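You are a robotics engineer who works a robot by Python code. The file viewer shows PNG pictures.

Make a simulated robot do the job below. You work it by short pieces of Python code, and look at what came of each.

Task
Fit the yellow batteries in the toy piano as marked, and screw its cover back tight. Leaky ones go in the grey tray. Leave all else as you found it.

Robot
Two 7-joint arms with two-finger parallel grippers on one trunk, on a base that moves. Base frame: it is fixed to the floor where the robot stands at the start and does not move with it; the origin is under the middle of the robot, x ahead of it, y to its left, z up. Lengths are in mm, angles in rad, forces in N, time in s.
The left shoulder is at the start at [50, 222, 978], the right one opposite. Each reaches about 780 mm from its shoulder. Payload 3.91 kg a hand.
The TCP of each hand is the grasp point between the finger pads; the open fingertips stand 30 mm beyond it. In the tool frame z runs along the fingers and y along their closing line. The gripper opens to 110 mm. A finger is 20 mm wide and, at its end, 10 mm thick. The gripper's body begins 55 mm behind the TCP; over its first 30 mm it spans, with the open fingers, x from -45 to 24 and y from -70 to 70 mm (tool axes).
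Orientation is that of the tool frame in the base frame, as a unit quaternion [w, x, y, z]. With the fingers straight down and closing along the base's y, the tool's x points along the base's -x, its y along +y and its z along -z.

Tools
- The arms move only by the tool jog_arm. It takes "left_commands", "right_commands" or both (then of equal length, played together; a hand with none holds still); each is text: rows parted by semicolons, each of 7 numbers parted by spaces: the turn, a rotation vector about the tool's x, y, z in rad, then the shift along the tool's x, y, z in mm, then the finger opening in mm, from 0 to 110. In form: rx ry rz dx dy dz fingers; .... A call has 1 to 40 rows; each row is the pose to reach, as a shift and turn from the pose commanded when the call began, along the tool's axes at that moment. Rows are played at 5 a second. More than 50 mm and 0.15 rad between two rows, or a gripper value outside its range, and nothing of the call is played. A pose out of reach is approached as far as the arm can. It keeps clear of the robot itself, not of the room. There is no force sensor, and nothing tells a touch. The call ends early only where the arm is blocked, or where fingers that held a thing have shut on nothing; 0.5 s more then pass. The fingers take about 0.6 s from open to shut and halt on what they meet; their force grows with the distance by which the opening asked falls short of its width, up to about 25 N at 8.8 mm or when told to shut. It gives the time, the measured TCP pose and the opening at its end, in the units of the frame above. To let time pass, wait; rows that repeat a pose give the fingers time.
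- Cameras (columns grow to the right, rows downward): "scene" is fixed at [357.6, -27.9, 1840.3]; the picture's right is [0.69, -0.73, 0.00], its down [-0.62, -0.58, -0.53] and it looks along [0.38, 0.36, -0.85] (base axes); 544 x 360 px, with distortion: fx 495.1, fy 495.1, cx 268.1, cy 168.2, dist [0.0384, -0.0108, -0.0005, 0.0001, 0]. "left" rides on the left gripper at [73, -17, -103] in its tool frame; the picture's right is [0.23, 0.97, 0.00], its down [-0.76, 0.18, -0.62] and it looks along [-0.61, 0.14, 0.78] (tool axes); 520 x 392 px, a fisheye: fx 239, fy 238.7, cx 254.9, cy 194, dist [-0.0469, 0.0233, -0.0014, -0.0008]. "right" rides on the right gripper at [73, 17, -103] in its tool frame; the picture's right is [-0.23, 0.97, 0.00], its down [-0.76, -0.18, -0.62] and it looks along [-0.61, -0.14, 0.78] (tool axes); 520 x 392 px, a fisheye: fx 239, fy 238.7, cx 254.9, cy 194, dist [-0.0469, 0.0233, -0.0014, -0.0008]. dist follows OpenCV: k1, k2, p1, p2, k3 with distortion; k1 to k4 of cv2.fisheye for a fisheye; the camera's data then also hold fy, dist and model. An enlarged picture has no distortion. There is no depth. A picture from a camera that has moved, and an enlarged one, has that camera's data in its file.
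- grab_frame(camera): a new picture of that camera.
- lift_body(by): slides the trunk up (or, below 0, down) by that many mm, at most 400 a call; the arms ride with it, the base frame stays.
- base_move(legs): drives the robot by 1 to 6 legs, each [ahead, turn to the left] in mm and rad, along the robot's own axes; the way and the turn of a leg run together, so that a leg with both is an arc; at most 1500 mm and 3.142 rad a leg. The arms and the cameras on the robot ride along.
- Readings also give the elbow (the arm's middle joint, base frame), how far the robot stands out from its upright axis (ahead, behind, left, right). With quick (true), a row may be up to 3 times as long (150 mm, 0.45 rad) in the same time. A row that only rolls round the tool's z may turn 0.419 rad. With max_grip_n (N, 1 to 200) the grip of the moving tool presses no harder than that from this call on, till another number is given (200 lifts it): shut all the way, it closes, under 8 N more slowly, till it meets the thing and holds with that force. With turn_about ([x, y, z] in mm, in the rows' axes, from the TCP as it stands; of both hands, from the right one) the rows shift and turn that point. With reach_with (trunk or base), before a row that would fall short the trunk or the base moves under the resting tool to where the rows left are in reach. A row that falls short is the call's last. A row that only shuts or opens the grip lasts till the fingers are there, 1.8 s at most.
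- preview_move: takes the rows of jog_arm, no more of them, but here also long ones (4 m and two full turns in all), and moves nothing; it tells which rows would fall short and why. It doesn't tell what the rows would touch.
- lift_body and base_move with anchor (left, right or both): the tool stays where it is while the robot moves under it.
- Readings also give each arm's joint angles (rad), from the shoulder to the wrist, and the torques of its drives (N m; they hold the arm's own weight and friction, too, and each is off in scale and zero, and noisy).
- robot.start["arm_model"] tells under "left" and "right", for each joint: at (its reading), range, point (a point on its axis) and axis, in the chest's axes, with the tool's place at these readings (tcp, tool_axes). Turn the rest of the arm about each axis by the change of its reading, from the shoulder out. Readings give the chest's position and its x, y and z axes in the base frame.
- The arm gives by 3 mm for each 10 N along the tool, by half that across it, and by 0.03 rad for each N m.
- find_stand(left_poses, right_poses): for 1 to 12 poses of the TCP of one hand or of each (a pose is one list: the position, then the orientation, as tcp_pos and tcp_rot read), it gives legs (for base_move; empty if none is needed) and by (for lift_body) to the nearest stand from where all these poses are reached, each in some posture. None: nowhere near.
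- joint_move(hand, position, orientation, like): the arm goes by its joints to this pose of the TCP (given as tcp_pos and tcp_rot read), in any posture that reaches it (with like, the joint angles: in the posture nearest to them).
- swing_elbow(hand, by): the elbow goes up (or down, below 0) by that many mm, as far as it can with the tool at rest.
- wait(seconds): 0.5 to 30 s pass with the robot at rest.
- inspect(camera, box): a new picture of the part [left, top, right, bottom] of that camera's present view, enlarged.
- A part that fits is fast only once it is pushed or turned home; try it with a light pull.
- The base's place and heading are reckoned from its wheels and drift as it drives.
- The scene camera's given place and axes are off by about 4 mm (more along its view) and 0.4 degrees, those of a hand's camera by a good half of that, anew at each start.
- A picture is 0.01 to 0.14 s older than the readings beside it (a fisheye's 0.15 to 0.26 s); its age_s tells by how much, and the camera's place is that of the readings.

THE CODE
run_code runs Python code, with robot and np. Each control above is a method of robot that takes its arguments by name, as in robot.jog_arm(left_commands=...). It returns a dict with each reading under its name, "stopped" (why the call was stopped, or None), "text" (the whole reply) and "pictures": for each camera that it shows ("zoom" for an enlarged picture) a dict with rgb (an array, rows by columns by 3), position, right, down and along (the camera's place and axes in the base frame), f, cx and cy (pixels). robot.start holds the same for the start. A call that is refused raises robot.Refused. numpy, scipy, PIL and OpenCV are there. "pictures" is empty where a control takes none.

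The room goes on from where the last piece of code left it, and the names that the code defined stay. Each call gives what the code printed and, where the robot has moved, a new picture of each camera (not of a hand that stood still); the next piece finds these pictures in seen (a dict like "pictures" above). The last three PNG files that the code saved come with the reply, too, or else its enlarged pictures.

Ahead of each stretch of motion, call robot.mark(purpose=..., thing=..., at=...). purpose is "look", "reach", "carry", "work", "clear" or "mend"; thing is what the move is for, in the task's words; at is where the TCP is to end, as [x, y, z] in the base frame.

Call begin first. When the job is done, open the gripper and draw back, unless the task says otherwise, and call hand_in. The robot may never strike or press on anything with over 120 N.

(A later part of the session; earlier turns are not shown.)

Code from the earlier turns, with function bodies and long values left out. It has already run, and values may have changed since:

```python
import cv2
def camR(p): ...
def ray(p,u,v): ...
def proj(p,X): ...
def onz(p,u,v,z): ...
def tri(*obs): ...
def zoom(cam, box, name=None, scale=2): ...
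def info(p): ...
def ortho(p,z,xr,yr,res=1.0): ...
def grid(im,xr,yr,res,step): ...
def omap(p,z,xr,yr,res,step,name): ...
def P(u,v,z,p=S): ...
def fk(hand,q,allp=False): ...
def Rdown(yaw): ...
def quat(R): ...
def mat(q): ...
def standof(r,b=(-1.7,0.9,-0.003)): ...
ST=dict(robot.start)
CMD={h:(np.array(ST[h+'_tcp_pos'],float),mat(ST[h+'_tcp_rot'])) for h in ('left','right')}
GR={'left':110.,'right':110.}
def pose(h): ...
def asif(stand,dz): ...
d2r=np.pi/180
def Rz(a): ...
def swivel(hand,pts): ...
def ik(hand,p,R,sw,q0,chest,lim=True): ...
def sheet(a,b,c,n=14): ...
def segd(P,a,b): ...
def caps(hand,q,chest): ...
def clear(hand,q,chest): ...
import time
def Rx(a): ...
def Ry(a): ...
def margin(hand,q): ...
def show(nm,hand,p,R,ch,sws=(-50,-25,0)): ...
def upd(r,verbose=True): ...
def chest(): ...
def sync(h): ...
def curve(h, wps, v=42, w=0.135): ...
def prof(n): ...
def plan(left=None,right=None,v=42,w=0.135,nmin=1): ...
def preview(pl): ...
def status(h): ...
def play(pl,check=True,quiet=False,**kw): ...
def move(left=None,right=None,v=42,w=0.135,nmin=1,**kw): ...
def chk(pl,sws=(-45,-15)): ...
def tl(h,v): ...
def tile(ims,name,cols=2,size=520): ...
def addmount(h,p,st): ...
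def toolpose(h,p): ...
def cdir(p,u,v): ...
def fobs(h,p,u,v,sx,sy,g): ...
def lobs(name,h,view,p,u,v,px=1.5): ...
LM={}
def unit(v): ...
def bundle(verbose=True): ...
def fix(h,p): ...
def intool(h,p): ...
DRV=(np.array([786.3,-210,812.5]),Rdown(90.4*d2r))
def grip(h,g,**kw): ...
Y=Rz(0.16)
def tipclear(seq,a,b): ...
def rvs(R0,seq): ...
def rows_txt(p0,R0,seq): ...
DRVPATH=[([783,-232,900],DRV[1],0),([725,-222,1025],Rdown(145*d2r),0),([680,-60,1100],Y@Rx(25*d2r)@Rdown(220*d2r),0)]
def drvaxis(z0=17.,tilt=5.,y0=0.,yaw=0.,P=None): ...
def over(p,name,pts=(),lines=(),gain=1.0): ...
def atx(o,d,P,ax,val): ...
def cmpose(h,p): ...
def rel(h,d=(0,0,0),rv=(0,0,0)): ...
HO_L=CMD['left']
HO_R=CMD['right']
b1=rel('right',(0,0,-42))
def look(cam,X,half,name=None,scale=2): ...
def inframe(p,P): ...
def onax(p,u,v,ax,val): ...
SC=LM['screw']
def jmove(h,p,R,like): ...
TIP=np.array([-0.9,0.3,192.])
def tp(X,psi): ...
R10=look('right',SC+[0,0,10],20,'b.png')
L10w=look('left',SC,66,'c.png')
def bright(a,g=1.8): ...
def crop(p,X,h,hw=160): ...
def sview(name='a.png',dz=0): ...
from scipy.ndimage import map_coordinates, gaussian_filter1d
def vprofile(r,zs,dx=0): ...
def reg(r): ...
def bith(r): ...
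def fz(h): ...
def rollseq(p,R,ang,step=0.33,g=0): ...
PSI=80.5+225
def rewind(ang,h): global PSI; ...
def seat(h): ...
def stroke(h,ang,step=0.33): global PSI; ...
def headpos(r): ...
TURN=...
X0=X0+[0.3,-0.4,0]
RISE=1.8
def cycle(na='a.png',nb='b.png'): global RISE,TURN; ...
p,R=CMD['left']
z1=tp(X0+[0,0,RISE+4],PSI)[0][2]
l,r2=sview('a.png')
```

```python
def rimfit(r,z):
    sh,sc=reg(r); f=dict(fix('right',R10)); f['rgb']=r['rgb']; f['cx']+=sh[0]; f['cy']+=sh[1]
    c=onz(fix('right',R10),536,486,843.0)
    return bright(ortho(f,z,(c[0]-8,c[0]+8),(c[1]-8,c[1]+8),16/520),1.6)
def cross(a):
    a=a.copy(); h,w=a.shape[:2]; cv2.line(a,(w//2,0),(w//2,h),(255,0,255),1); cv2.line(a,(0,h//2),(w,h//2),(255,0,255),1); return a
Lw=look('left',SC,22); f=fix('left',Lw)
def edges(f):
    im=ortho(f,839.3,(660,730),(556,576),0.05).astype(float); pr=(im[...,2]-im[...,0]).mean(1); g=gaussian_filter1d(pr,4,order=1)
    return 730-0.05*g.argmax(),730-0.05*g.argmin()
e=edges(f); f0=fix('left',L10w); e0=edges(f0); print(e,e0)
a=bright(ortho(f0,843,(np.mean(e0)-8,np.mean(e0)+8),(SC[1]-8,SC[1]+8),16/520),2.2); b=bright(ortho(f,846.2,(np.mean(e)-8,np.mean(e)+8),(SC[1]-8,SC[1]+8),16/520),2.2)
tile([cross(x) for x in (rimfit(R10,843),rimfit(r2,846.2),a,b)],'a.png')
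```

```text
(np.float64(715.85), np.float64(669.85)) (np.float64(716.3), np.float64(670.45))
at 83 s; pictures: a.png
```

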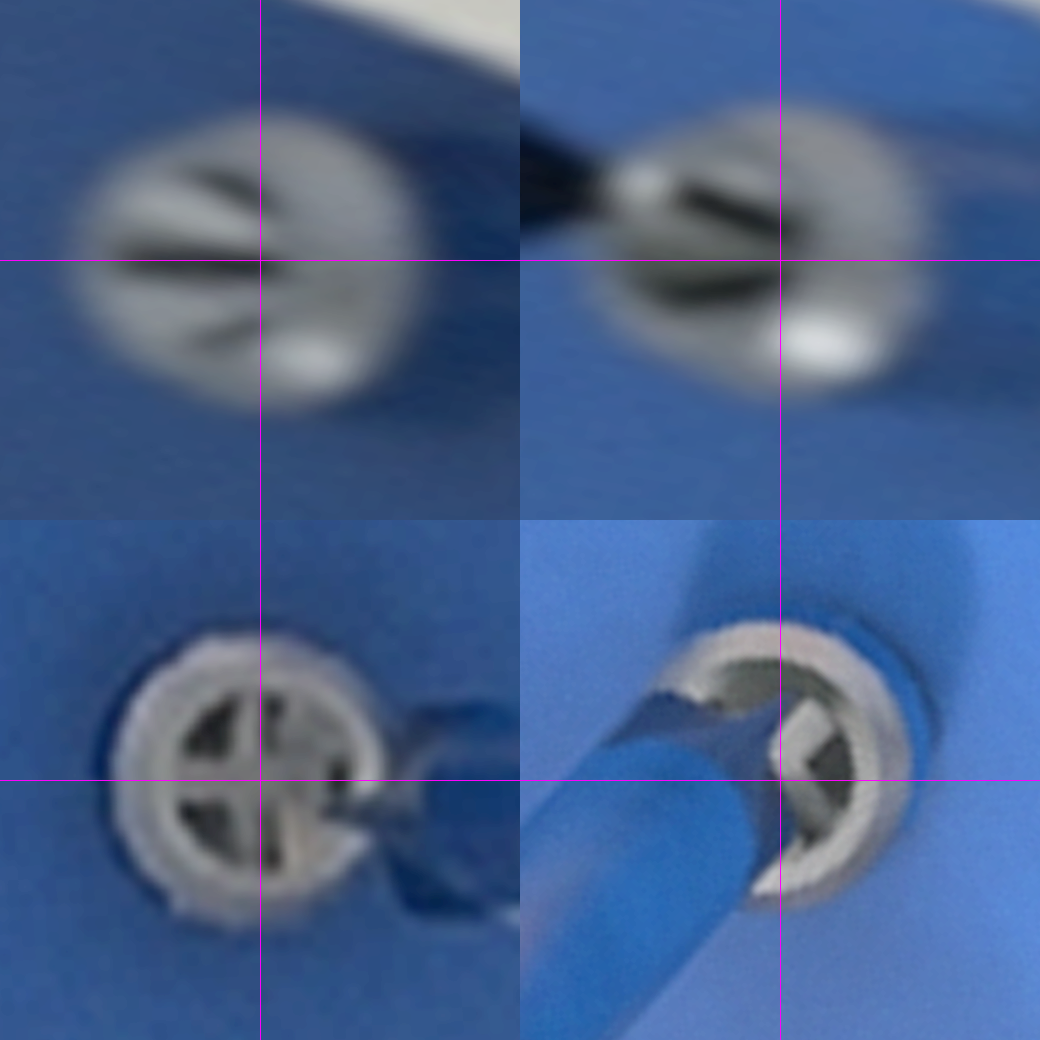

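```python
HO_L=(HO_L[0]+[1.2,-2.2,0.6],HO_L[1])
p,R=CMD['left']
pl=plan(left=[(p+[0,-3,28],R,0),([660,470,1125],Rdown(255*d2r),0),([640,290,1160],Y@Rx(-12*d2r)@Rdown(200*d2r),0),(*HO_L,0)])
print(tipclear(pl['left'],[0,0,0],TIP),len(pl['left']))
robot.mark(purpose="carry",thing="screwdriver",at=HO_L[0].tolist())
play(pl)
robot.mark(purpose="reach",thing="screwdriver",at=HO_R[0].tolist())
move(right=[(*b1,58),(*HO_R,48)],v=30); time.sleep(0.4)
l=look('left',tl('left',[0,0,40]),100); over(intool('left',l),'a.png',pts=[[0,0,z] for z in (-18,0,92,192)],gain=1.6)
r=look('right',tl('right',[20,0,18]),110); over(intool('right',r),'b.png',pts=[[x,0,16.6+x*0.07] for x in (0,42,70)],gain=1.4)
```

```text
(34, 10) 19
left t 86.8 p [ 662.6  164.4 1130.2] err [-2.86 -1.05  0.59] rot err mrad [ 2.3 -0.8  4.2] grip 28.8 q [-0.87  2.56  1.25  2.09  2.25 -0.92  1.31] sw 26 tq [9.64, -0.76, 5.37, -2.58, 0.07, 0.64, 0.02] chest z 1176.5
right t 88.5 p [ 671.7  129.  1094.4] err [-0.3 -1.  -0.6] rot err mrad [ 4.6 -0.7 -0.3] grip 49.2 q [ 1.62  1.   -1.55  2.28  2.05 -0.65 -0.5 ] sw 0 tq [8.53, -0.2, 5.45, -0.19, 0.25, 0.75, -0.08] chest z 1176.1
at 88 s; pictures: scene, right, left, a.png, b.png
```

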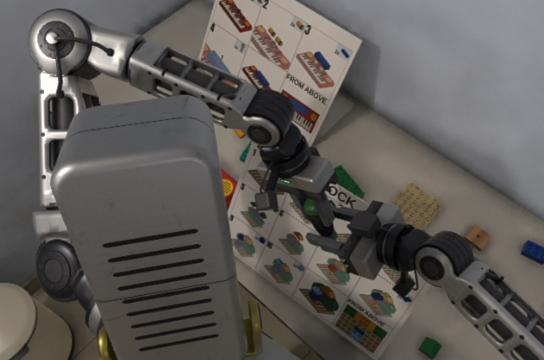

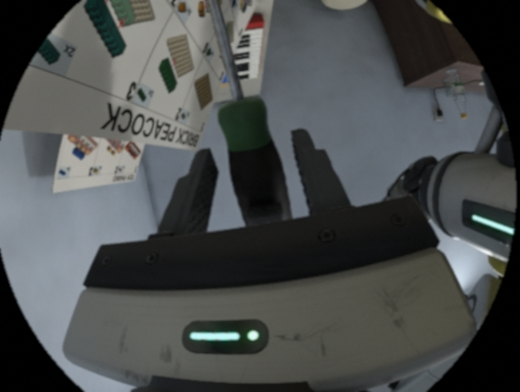

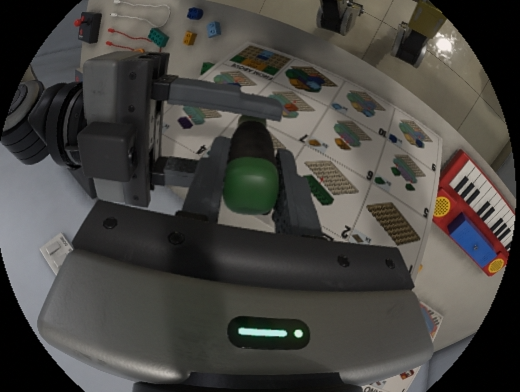

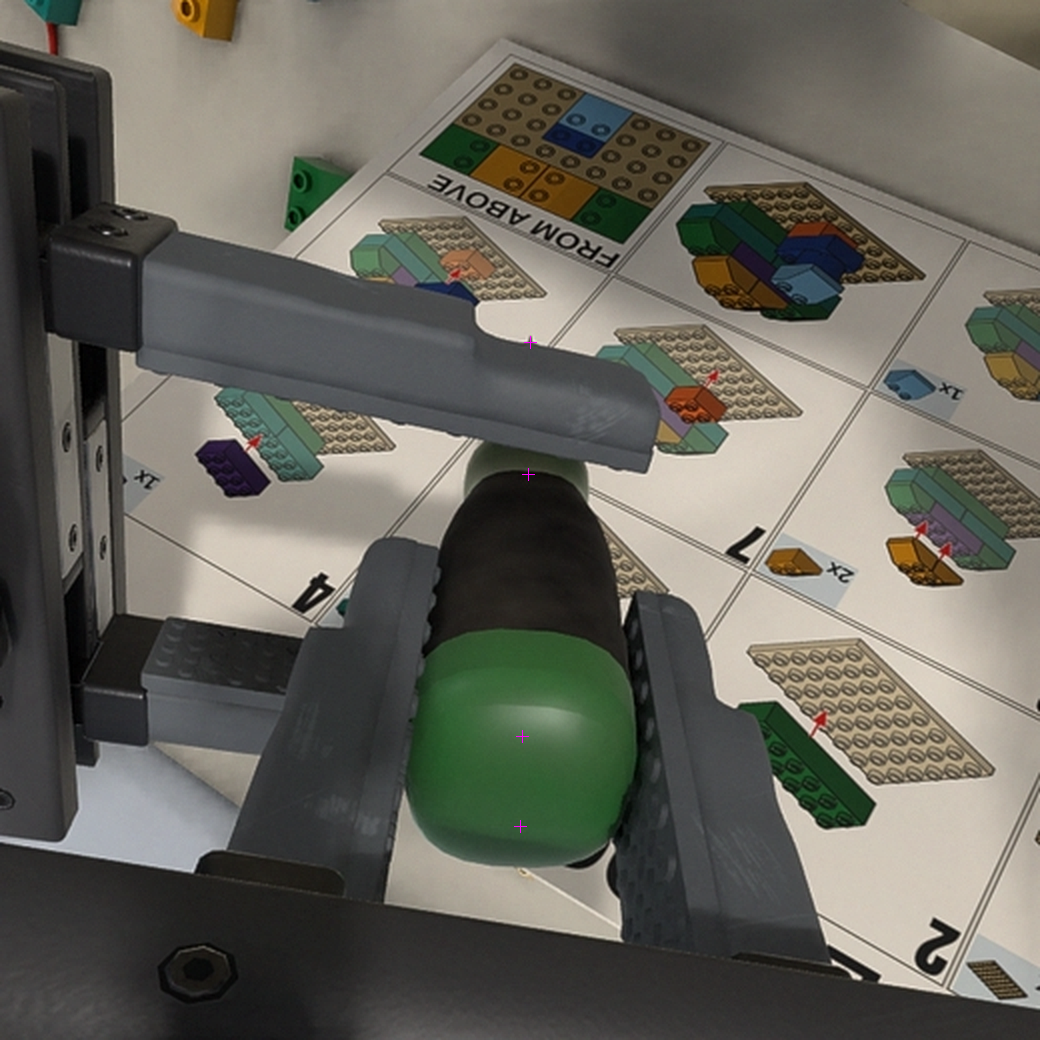

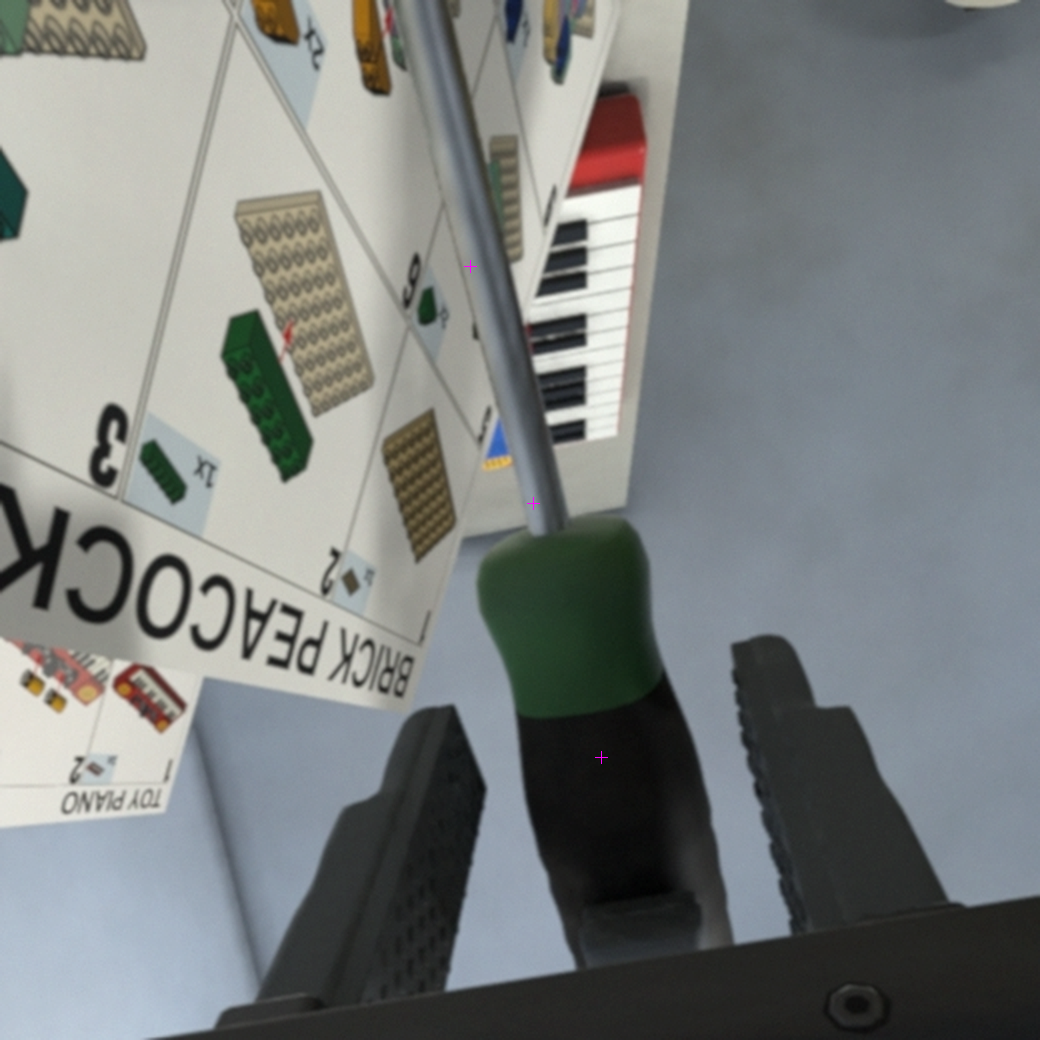

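```python
t=rel('right',(-0.5,2.0,0))
robot.mark(purpose="reach",thing="screwdriver",at=t[0].tolist())
play({'right':[(*t,42),(*t,38),(*t,0)]})
assert 27<ST['right_grip_width']<34
robot.mark(purpose="clear",thing="screwdriver",at=rel('left',(0,0,-65))[0].tolist())
grip('left',56,quiet=True)
up=rel('left',(0,0,-62))
pl=plan(left=[(*up,62),([640,300,1180],Y@Rx(-12*d2r)@Rdown(175*d2r),68),([650,470,1100],Rdown(140*d2r),70)])
play(pl)
r=look('right',tl('right',[20,0,18]),110); over(intool('right',r),'b.png',pts=[[x,0,16.6+x*0.07] for x in (0,42,70)],gain=1.4)
```

```text
right t 89.6 p [ 670.4  129.1 1094.1] err [ 0.42 -0.84 -1.32] rot err mrad [ 4.  -2.6 -3. ] grip 31.6 q [ 1.62  1.   -1.55  2.29  2.04 -0.64 -0.5 ] sw 0 tq [8.16, -1.01, 5.18, 0.91, 0.45, 0.58, -0.02] chest z 1176.1
left t 93.3 p [ 649.6  471.2 1097.9] err [-0.4  1.2 -2.1] rot err mrad [-5.   3.9  0.2] grip 69.6 q [-0.81  1.93  1.08  2.03  1.9  -1.67 -0.09] sw 4 tq [6.9, 5.8, 5.28, -1.42, 0.15, -0.1, 0.02] chest z 1176.2
at 93 s; pictures: scene, right, left, b.png
```

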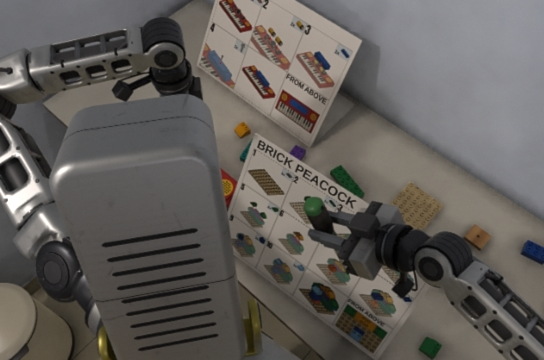

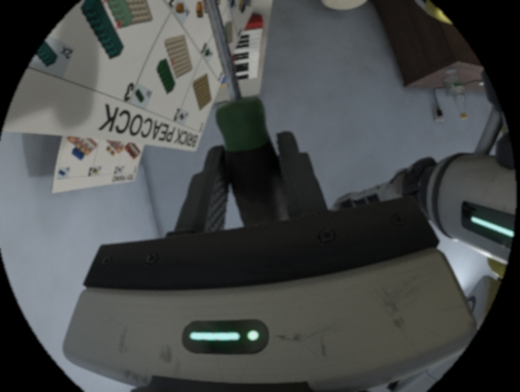

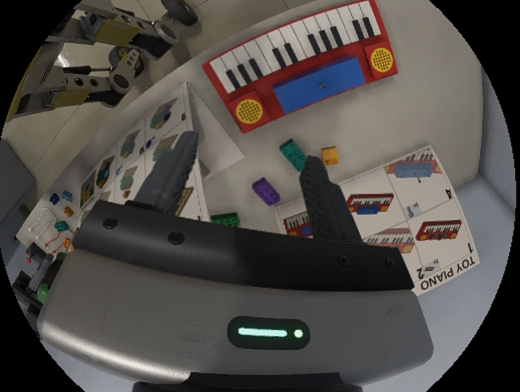

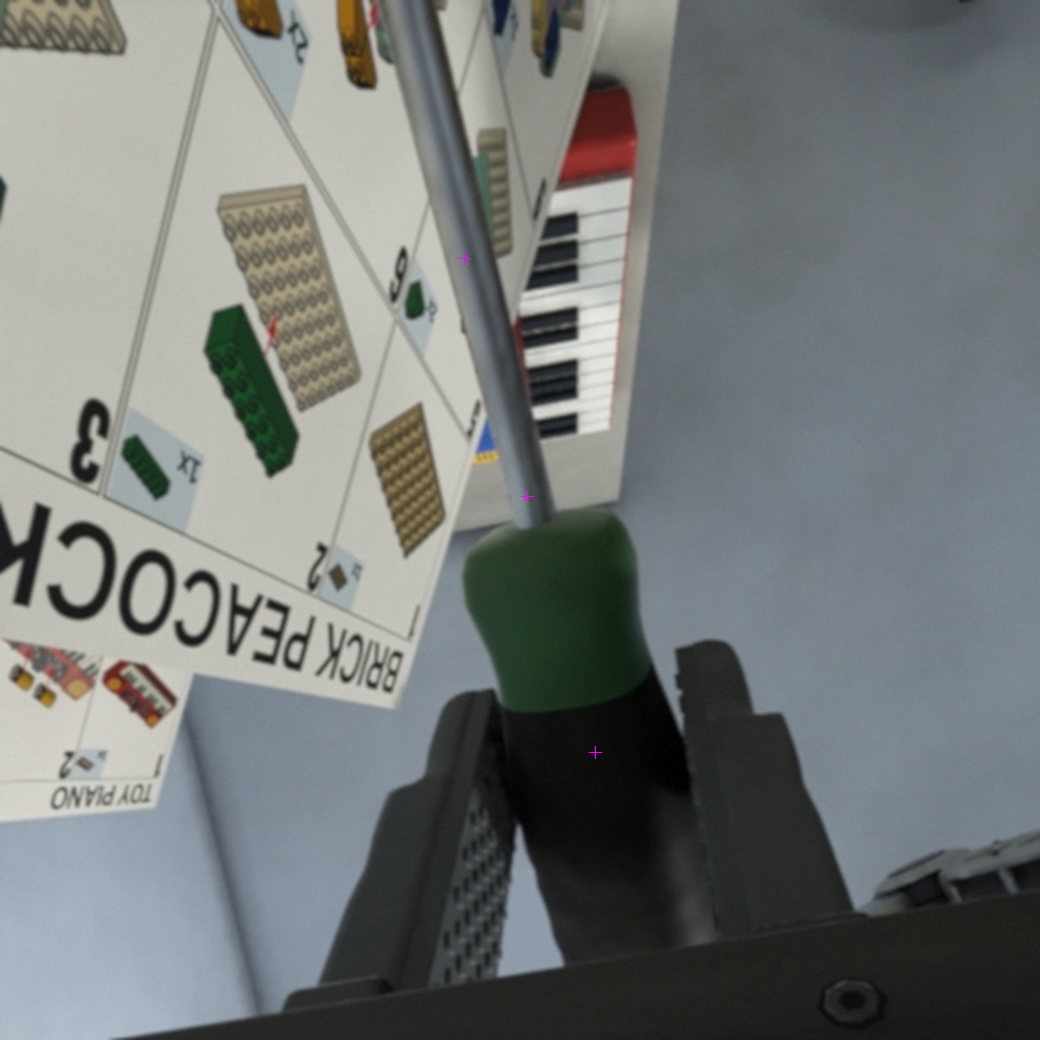

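```python
def laydriver():
    robot.mark(purpose="carry",thing="screwdriver",at=DRV[0].tolist())
    pl=plan(right=DRVPATH[::-1]+[(DRV[0]+[0,-2,25],DRV[1],0)])
    pl['right']+=[(DRV[0]+[0,0,h],DRV[1],0) for h in (15,8,3,0.5)]
    play(pl)
    robot.mark(purpose="clear",thing="screwdriver",at=(DRV[0]+[0,0,80]).tolist())
    grip('right',52,quiet=True)
laydriver()
move(right=[(DRV[0]+[-1,0,80],DRV[1],60)],v=35)
R15=look('right',[784,-150,794],110); omap(fix('right',R15),794,(730,830),(-290,-50),0.25,10,'a.png')
tgt=(np.array([693.3,566,905]),Rdown(90.3*d2r))
qL,e,ds=ik('left',*tgt,-15*d2r,np.array([0.8,1.1,-1.,1.7,1.3,-1.5,-1.3]),chest()); print(qL,e)
q0=np.array(ST['left_joint angles']); cp,cR=chest()
for s in np.linspace(0,1,7):
    q=q0+(qL-q0)*s; p,R,pts=fk('left',q,True); print((cp+cR@p).round(),(cp+cR@pts[3]).round(),clear('left',q,chest()))
```

```text
right t 100.3 p [ 786.7 -208.9  811.6] err [ 0.4  1.1 -1.4] rot err mrad [ 2.8 -2.8  0.1] grip 31.6 q [ 1.41  1.22 -1.97  1.71  1.42 -1.03  2.26] sw 20 tq [8.53, 1.29, 5.49, 0.69, 0.07, 0.1, -0.14] chest z 1177.3
right t 102.2 p [ 786.1 -211.4  892.2] err [ 0.8 -1.4 -0.3] rot err mrad [ 4.3 -4.2  0.1] grip 59.1 q [ 1.54  1.33 -1.86  1.84  1.48 -1.26  2.24] sw 11 tq [7.3, 0.08, 5.68, -0.06, 0.17, 0.17, -0.17] chest z 1177.3
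[ 0.68  1.14 -0.7   1.7   1.25 -1.64 -1.34] 9.708872592515961e-14
[ 649.  472. 1097.] [ 404.  620. 1253.] (110, 'fing', 'card')
[ 641.  540. 1085.] [ 364.  628. 1237.] (165, 'fing', 'card')
[ 627.  589. 1057.] [ 336.  632. 1207.] (201, 'body', 'card')
[ 621.  614. 1016.] [ 327.  632. 1169.] (217, 'body', 'card')
[631. 615. 971.] [ 337.  630. 1130.] (211, 'body', 'card')
[656. 596. 931.] [ 366.  623. 1099.] (185, 'body', 'card')
[693. 566. 905.] [ 409.  613. 1082.] (143, 'body', 'card')
at 102 s; pictures: scene, right, a.png
```

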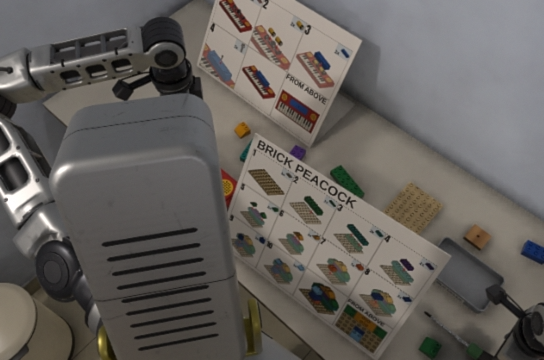

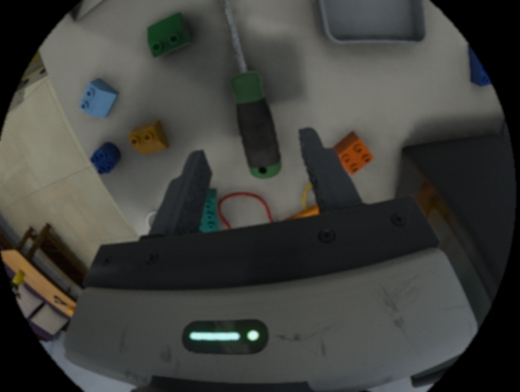

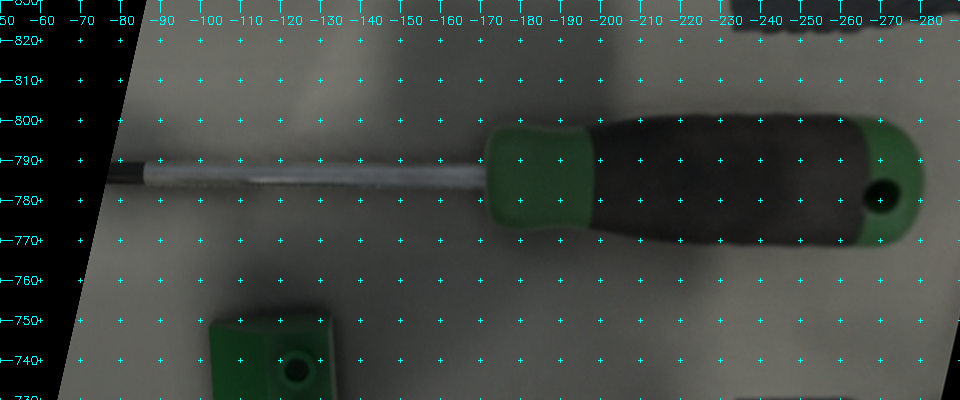

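```python
R15t=zoom('right',[280,0,480,100]); 
robot.mark(purpose="reach",thing="piano's cover",at=[693.3,566,851])
try:
    jmove('left',*tgt,qL); time.sleep(0.4)
    L16=look('left',[693,575,839],95,'a.png'); cmpose('left',L16)
    omap(fix('left',L16),839.3,(640,740),(480,660),0.18,10,'b.png')
except robot.Refused as e: print(e)
omap(fix('right',R15t),800,(820,1020),(-200,0),0.3,20,'c.png')
```

```text
left t 106.0 p [692.7 565.9 905.1] err [-0.6 -0.1  0.1] rot err mrad [-1.4  1.4  3.3] grip 69.6 q [-0.96  2.12  0.43  1.69  1.86 -0.96 -1.32] sw 37 tq [9.35, 5.01, 4.63, -1.05, 0.02, -0.03, 0.07] chest z 1177.4
left cam [-0.54  0.1   0.52] [0.6 2.2 2.8] read [-0.6 -0.1  0.1] [-1.4  1.4  3.3] fk [-0.02  0.41 -0.68] [-1.4  2.1  2. ]
at 106 s; pictures: scene, left, a.png, b.png, c.png
```

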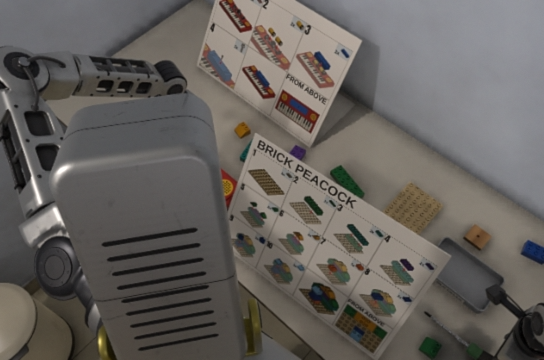

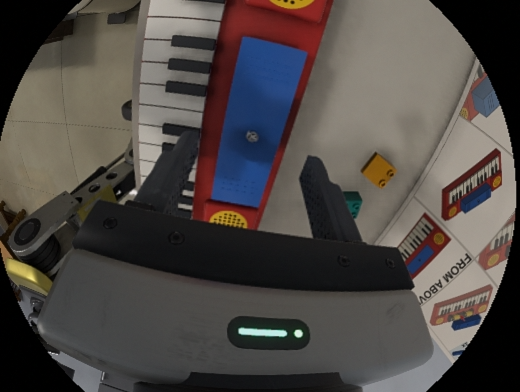

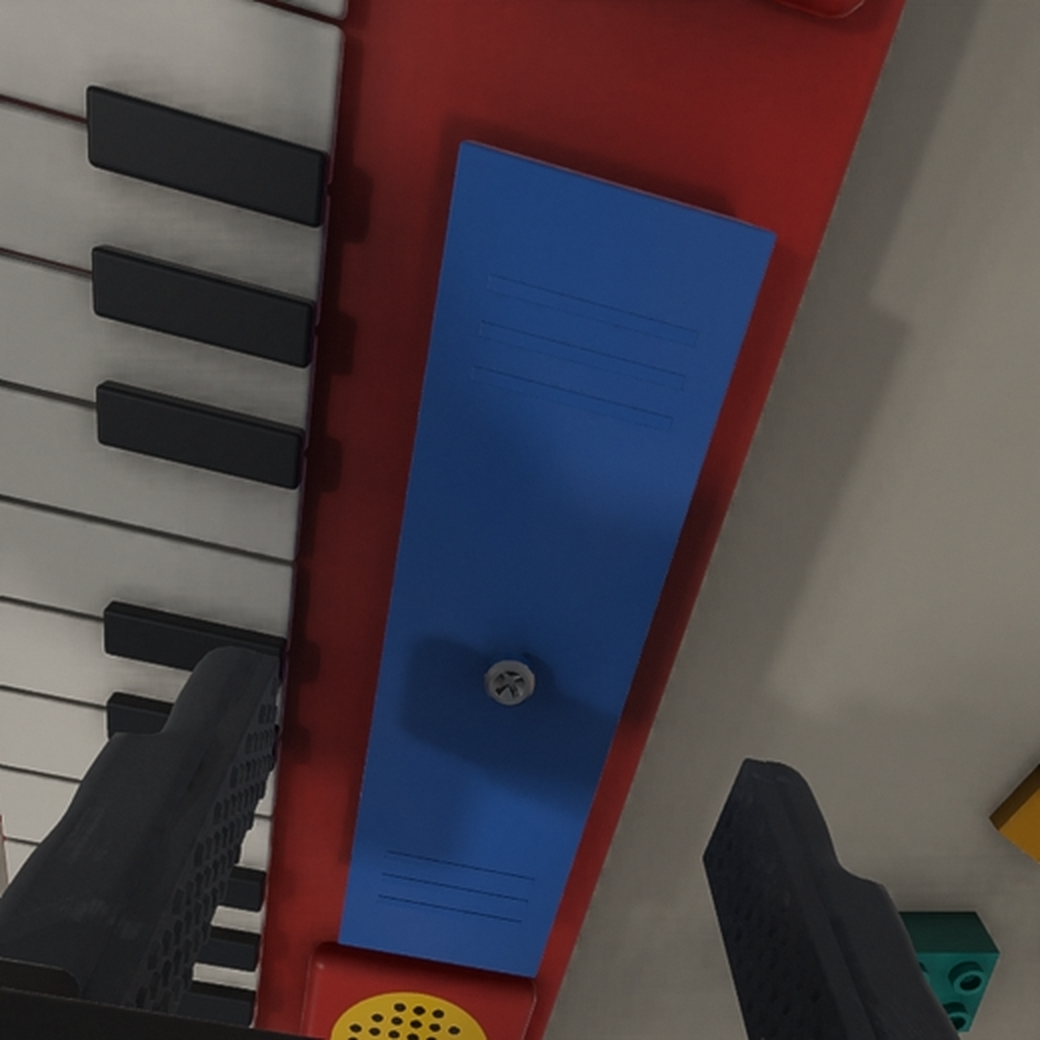

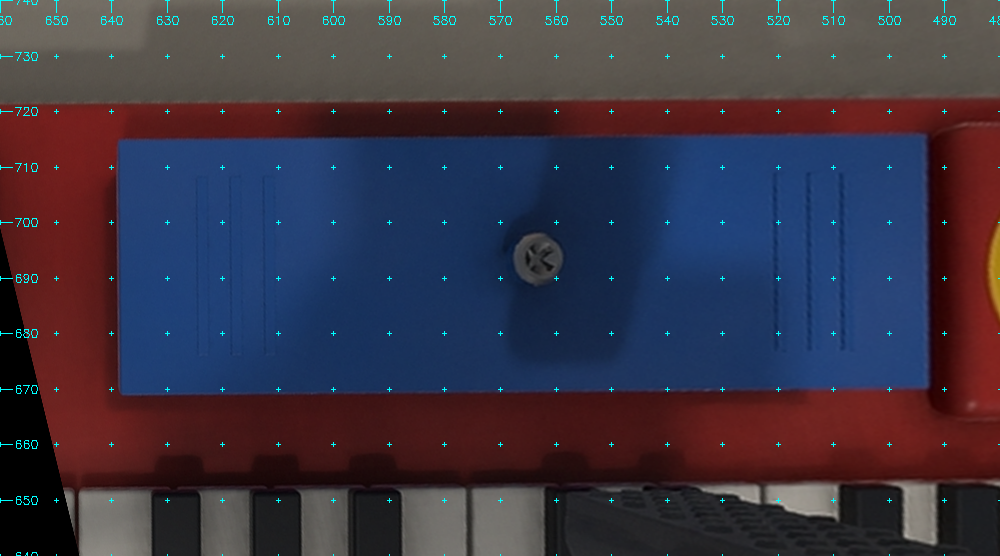

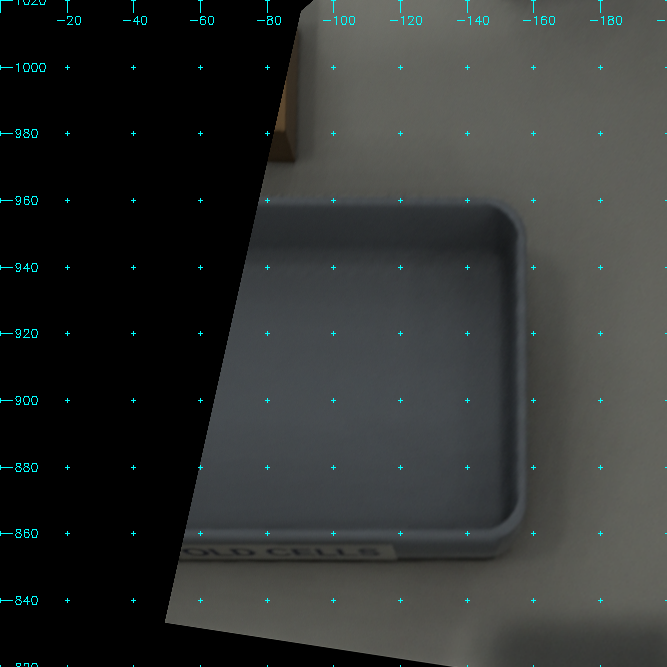

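```python
for i,uv in enumerate([(338,944),(459,142),(776,235),(535,977)]): lobs('cov%d'%i,'left','L16',L16,*uv)
bundle(False); print({k:v for k,v in LM.items() if k[:3] in('cov','scr','yco','oco')})
Lw=look('left',[790,600,779],120); omap(fix('left',Lw),779,(700,960),(440,760),0.4,20,'a.png')
Rc=Rdown(90.4*d2r)
for park in ([785,600,822],[780,620,822]):
    print(preview(plan(left=[([693,566,851],Rc,56),([693,566,900],Rc,56),(np.add(park,[0,0,70]),Rc,56),(park,Rc,56)])))
print(preview(plan(left=[([693,530,900],Rc,56),([693,530,842],Rc,56),([693,602,900],Rdown(180*d2r),56),([693,602,900],Rdown(270*d2r),56),([693,602,842],Rdown(270*d2r),56)])))
H=np.array([675,135,1070.]); RL=Y@Rx(-50*d2r)@Rdown(np.pi)
print(preview(plan(left=[([650,480,1000],Rdown(130*d2r),56),(H-22*RL[:,2],RL,56)])))
```

```text
left [ 0.89  1.94 -1.56  0.04  2.35 -0.7 ] sd [0.44 0.2  0.59 0.99 1.4  1.17]
right [-3.02  0.36  0.74  1.05 -3.87  2.4 ] sd [0.45 0.21 0.59 1.05 1.54 1.21]
grip [  9.57   0.71  29.91  23.3  -64.34  24.98  45.51]
rms [0.61, 0.92, 0.45, 0.31]
{'cov0': array([670.51, 492.81, 839.76]), 'cov1': array([669.44, 638.41, 839.72]), 'cov2': array([715.32, 638.98, 839.59]), 'cov3': array([716.38, 493.06, 839.29]), 'ocorner(table)': array([ 881.06, -251.42,  779.92]), 'ycorner(table)': array([ 691.9 , -196.07,  779.22]), 'covfoot': array([670.4 , 492.74, 808.83]), 'ycorner2(table)': array([ 693.63, -225.11,  783.31]), 'screw': array([693.11, 566.08, 843.15])}
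left hand would fall short: row 7, 8, 9 (row 7: joint 1, 2 at its end (1 is at the shoulder); short by 39.0 mm and 0.0 rad; another posture of the arm reaches the last pose; with reach_with the robot looks for a place from which the rows are in reach)
left hand would fall short: row 7, 8, 9 (row 7: joint 1, 2 at its end (1 is at the shoulder); short by 40.0 mm and 0.0 rad; another posture of the arm reaches the last pose; with reach_with the robot looks for a place from which the rows are in reach)
every row is in reach
every row is in reach
at 106 s; pictures: scene, a.png
```

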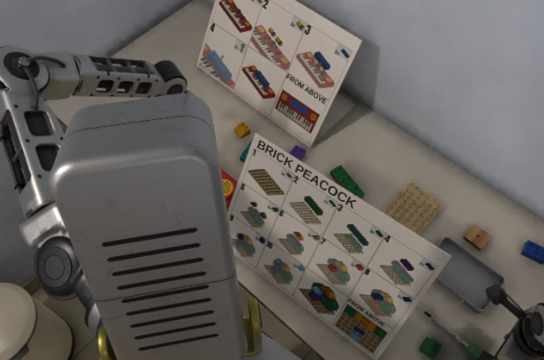

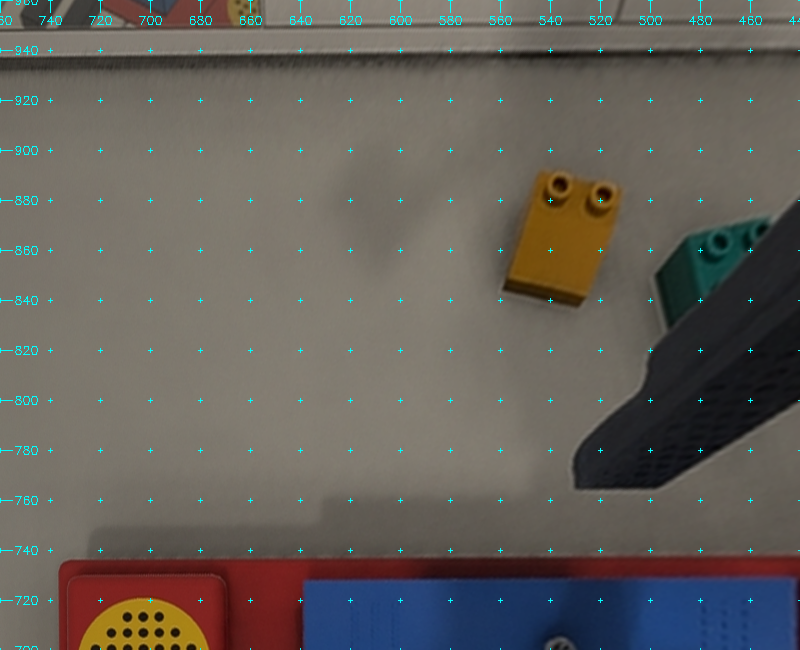

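```python
for dz in (0,30,50,70):
  for park in ([778,585,822],):
    u=np.array([0,0,dz])
    print(dz,preview(plan(left=[(u+[693,566,851],Rc,56),(u+[693,566,900],Rc,56),(u+np.add(park,[0,0,70]),Rc,56),(u+park,Rc,56),(u+park+[0,0,-10],Rc,56)]))[:150])
for dz in (50,):
  for H in (np.array([680,140,1040.]),np.array([680,170,1040.])):
    u=np.array([0,0,dz]); RL=Y@Rx(-45*d2r)@Rdown(np.pi); RR=Y@Rx(58*d2r)@Rdown(270*d2r)
    print(preview(plan(left=[(u+[650,480,1000],Rdown(130*d2r),56),(u+H-22*RL[:,2],RL,56)]))[:150])
    print(preview(plan(right=[(u+p,R,60) for p,R,g in DRVPATH[1:]]+[(u+H-22*RR[:,2],RR,60)]))[:150])
    ch=(chest()[0]-u,chest()[1]); show('L','left',H-22*RL[:,2],RL,ch,(10,25)); show('R','right',H-22*RR[:,2],RR,ch,(0,))
```

```text
0 left hand would fall short: row 7, 8, 9 (row 7: joint 1, 2 at its end (1 is at the shoulder); short by 39.0 mm and 0.0 rad; another posture of the arm
30 left hand would fall short: row 6, 7, 8 (row 6: joint 1, 2 at its end (1 is at the shoulder); short by 10.0 mm and 0.0 rad; another posture of the arm
50 left hand would fall short: row 7, 8 (row 7: joint 1, 2 at its end (1 is at the shoulder); short by 13.0 mm and 0.0 rad; another posture of the arm re
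70 every row is in reach
every row is in reach
every row is in reach
L         l 10 [ 1.91  0.74 -1.71  2.16  2.01 -0.74  1.31] 0.0 0 (0.35, 4) (47, 'fing', 'card')
L         l 25 [ 2.2   0.67 -2.03  2.16  2.3  -0.54  1.1 ] 0.0 0 (0.35, 4) (47, 'fing', 'card')
R         r 0 [ 1.65  1.02 -1.56  2.24  2.13 -0.68 -0.58] 0.0 0 (0.28, 4) (30, 'body', 'card')
every row is in reach
every row is in reach
L         l 10 [ 1.95  0.84 -1.76  2.17  2.1  -0.76  1.18] 0.0 0 (0.34, 4) (45, 'fing', 'card')
L         l 25 [ 2.25  0.75 -2.11  2.17  2.41 -0.58  0.94] 0.0 0 (0.34, 4) (45, 'fing', 'card')
R         r 0 [ 1.64  0.91 -1.55  2.2   2.03 -0.65 -0.46] 0.0 0 (0.31, 4) (29, 'body', 'card')
at 106 s; pictures: scene
```

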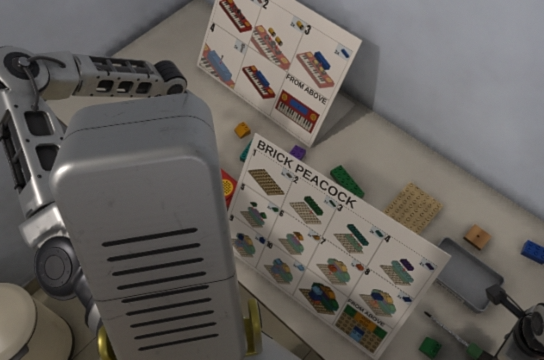

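```python
HC=np.array([670,150,1075.]); RLc=Y@Rx(-42*d2r)@Rdown(np.pi); RRc=Y@Rx(58*d2r)@Rdown(270*d2r)
RWAIT=(HC-82*RRc[:,2],RRc)
COV=(np.array([693.3,565.8,851.]),Rdown(90.25*d2r))
robot.mark(purpose="reach",thing="piano's cover",at=COV[0].tolist())
pl=plan(right=[(p,R,66) for p,R,g in DRVPATH[1:]]+[(RWAIT[0]+[0,0,70],RRc,70)])
ll=plan(left=[(COV[0]+[0,0,25],COV[1],58),(*COV,56)],v=12)['left']
pl['left']=[(*CMD['left'],GR['left'])]*(len(pl['right'])-len(ll))+ll
chk({'right':pl['right']},(0,))
play(pl); time.sleep(0.4)
L17=look('left',[693,575,839],125,'a.png'); cmpose('left',L17)
T=intool('left',L17); zc=toolpose('left',L17)[0][2]-839.6; print(zc)
omap(T,zc,(-60,90),(-45,45),0.17,10,'b.png')
```

```text
right rows 29 sw 0 clear (65, 'cam', 'card', 0) margin (0.0, 3, 7)
every row is in reach
right t 112.1 p [ 679.6   80.1 1188.8] err [-1.48 -1.25  0.35] rot err mrad [-0.3 -3.7  1.4] grip 68.1 q [ 1.78  1.13 -1.37  2.2   2.36 -0.92 -0.56] sw -6 tq [7.67, -0.27, 5.53, -1.11, 0.46, 0.79, -0.04] chest z 1176.9
left t 112.1 p [694.  565.2 850.6] err [ 0.7 -0.6 -0.4] rot err mrad [-0.   2.8 -4.4] grip 57.7 q [-1.12  2.21  0.39  1.62  1.9  -0.79 -1.34] sw 45 tq [10.57, 3.18, 3.89, -1.05, 0.04, -0.03, 0.02] chest z 1176.9
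left cam [ 0.14 -0.96  1.4 ] [-0.8  3.5 -3. ] read [ 0.7 -0.6 -0.4] [-0.   2.8 -4.4] fk [ 1.68  0.36 -0.56] [-0.3  4.  -4.4]
12.802669918759761
at 112 s; pictures: scene, right, left, a.png, b.png
```

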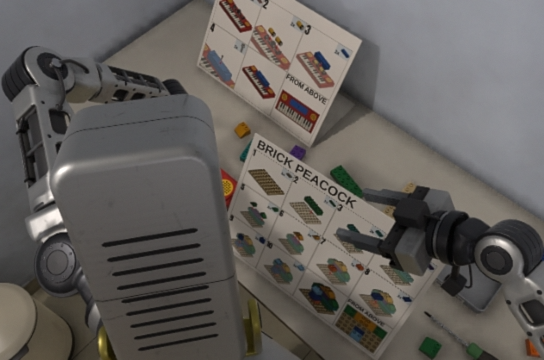

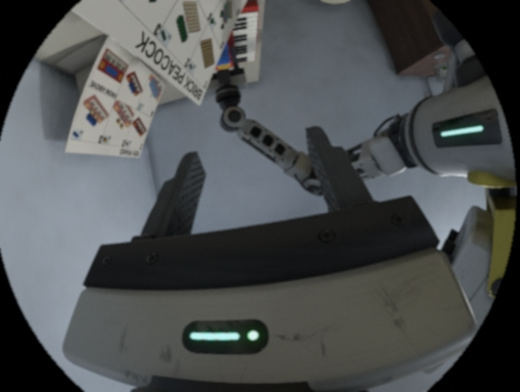

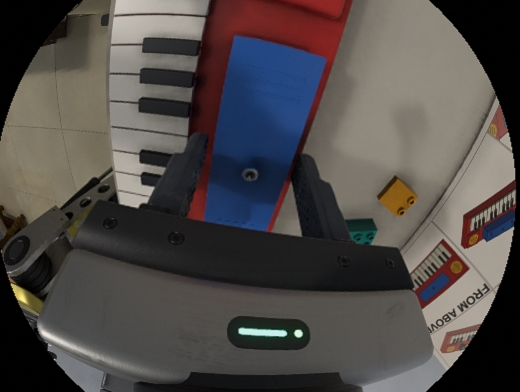

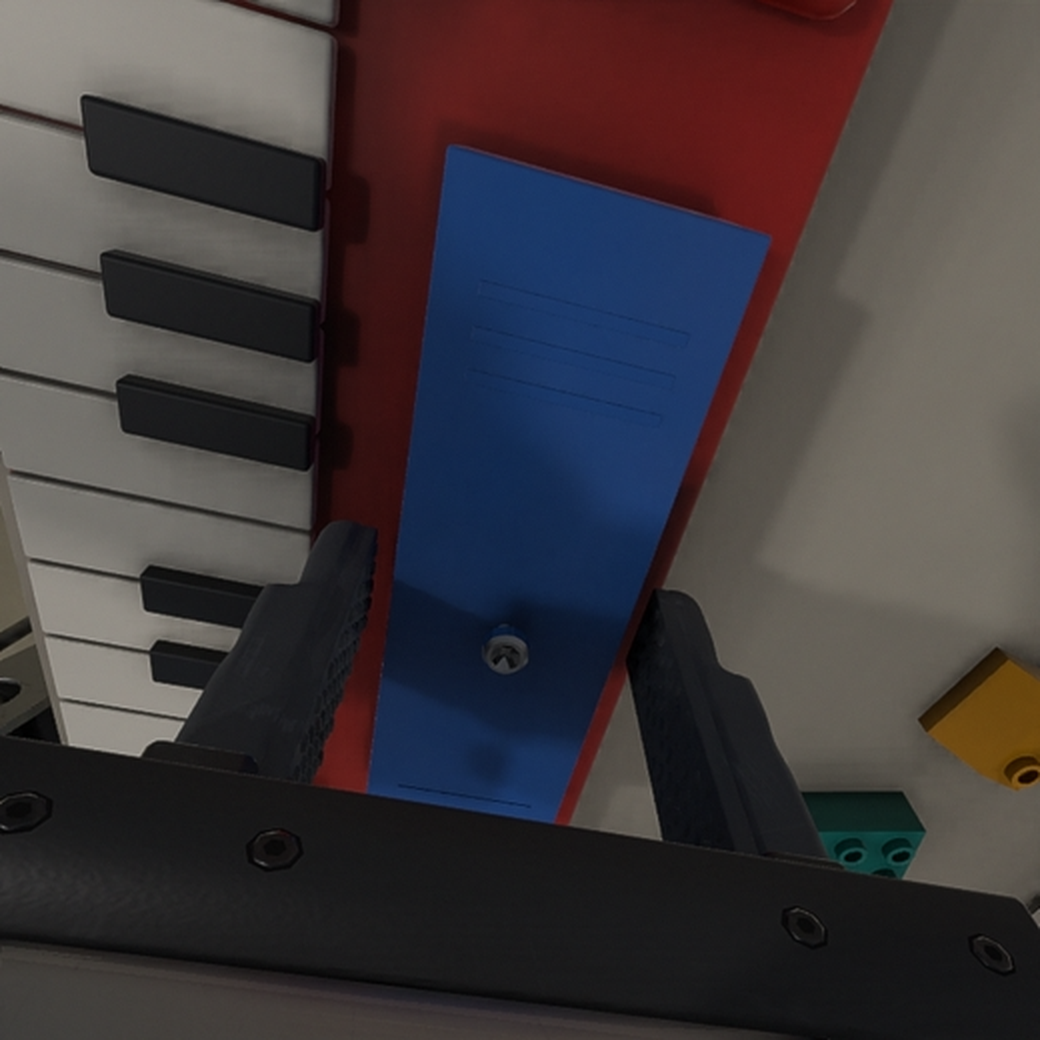

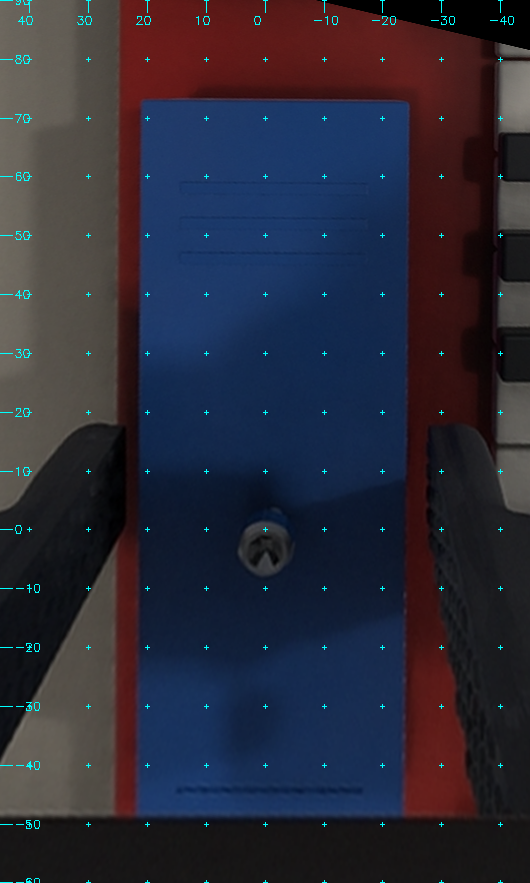

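```python
COV=rel('left',(0,-1.0,0),(0,0,-0.008))
robot.mark(purpose="reach",thing="piano's cover",at=COV[0].tolist())
play({'left':[(*COV,53),(*COV,50),(*COV,0)]}); time.sleep(0.4)
L18=look('left',tl('left',[10,0,12]),125); cmpose('left',L18); print(fz('left'))
robot.mark(purpose="carry",thing="piano's cover",at=[778,585,822])
play({'left':[(COV[0]+[0,0,h],COV[1],0) for h in (1.5,4,7,9)]}); time.sleep(0.4); print(fz('left'))
L19=look('left',tl('left',[10,0,12]),125)
tile([L18['rgb'],L19['rgb']],'a.png')
```

```text
left t 113.2 p [692.  565.6 851.2] err [-0.3 -0.2  0.2] rot err mrad [-1.4  4.2 -3.9] grip 45.4 q [-1.11  2.2   0.39  1.63  1.89 -0.78 -1.33] sw 45 tq [9.67, 3.54, 4.1, -1.34, 0.06, -0.02, 0.03] chest z 1176.9
left cam [-0.39 -0.04  0.63] [-1.   2.3 -3.6] read [-0.3 -0.2  0.2] [-1.4  4.2 -3.9] fk [ 1.21  0.42 -0.61] [-0.4  3.5 -4.3]
25.1
left t 114.3 p [694.  566.7 859.2] err [ 1.7  0.9 -0.8] rot err mrad [-1.4 -1.4 -3.9] grip 45.4 q [-1.08  2.19  0.38  1.64  1.89 -0.8  -1.33] sw 44 tq [9.7, 3.31, 3.47, -0.56, 0.09, -0.34, 0.07] chest z 1176.9
23.9
at 114 s; pictures: scene, left, a.png
```

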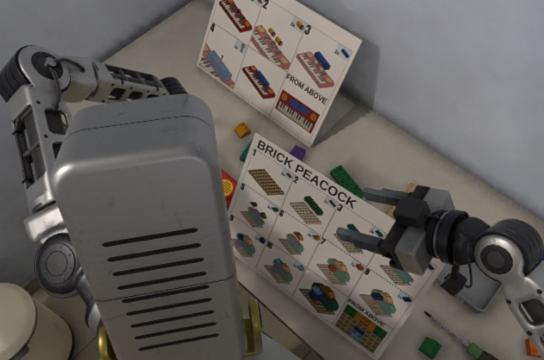

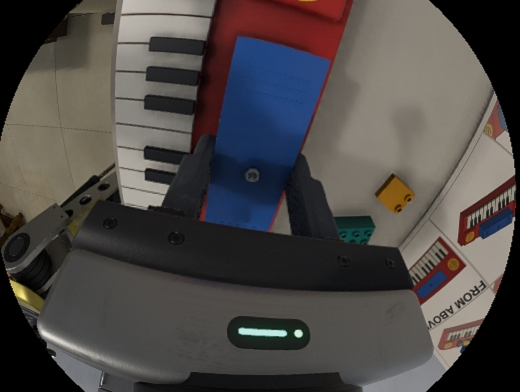

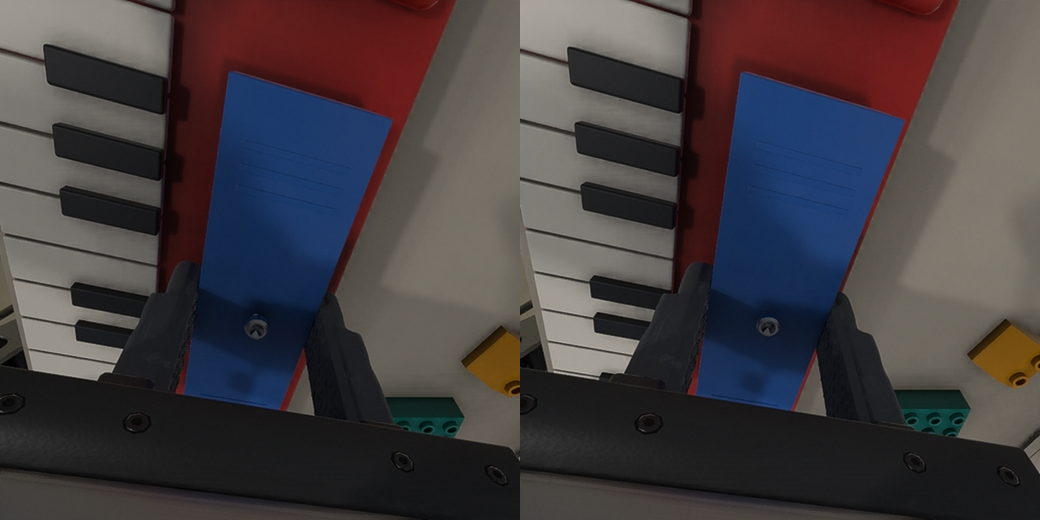

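```python
PARK=np.array([782,585,821.3])
robot.mark(purpose="carry",thing="piano's cover",at=PARK.tolist())
move(left=[(COV[0]+[0,0,36],COV[1],0),(COV[0]+[14,3,48],COV[1],0),(PARK+[0,0,82],COV[1],0)],v=18); time.sleep(0.4)
L20=look('left',[693,570,825],85,'a.png'); cmpose('left',L20)
def lift(by):
    z0=ST['chest position'][2]; r=robot.lift_body(by=by); upd(r,False)
    for h in CMD: CMD[h]=(CMD[h][0]+[0,0,by],CMD[h][1]); status(h)
lift(-75); time.sleep(0.4)
L21=look('left',tl('left',[10,0,12]),125,'b.png'); cmpose('left',L21); print(fz('left'))
L21b=look('left',[693,570,825],90,'c.png')
```

```text
left t 116.9 p [782.8 585.1 905.8] err [0.8 0.1 2.5] rot err mrad [ 2.8 -2.8 -2.5] grip 45.4 q [-1.16  2.44  0.41  1.23  2.29 -0.94 -1.63] sw 52 tq [13.44, 2.38, 3.51, -2.63, -0.03, -0.08, 0.06] chest z 1178.7
left cam [1.02 0.4  3.27] [ 3.5 -1.2 -4.2] read [0.8 0.1 2.5] [ 2.8 -2.8 -2.5] fk [ 0.79 -0.4   2.05] [ 3.3  0.4 -3.6]
left t 118.4 p [782.2 586.2 831.3] err [0.2 1.2 3. ] rot err mrad [ 2.8 -2.8 -2.5] grip 45.4 q [-1.16  2.44  0.41  1.23  2.29 -0.94 -1.63] sw 52 tq [12.49, 3.58, 3.47, -2.84, 0.05, 0.09, 0.03] chest z 1102.5
right t 118.4 p [ 679.2   79.2 1114.6] err [-1.88 -2.15  1.15] rot err mrad [ 0.9 -3.5 -1.8] grip 68.1 q [ 1.79  1.13 -1.38  2.19  2.37 -0.92 -0.56] sw -6 tq [7.2, -0.53, 4.93, -0.97, 0.33, 0.85, -0.07] chest z 1102.5
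left cam [-0.74  0.82  4.57] [ 5.1 -2.2 -1. ] read [0.2 1.2 3. ] [ 2.8 -2.8 -2.5] fk [1.   1.36 3.14] [ 2.3 -1.4 -2.9]
25.7
at 118 s; pictures: scene, right, left, a.png, b.png, c.png
```

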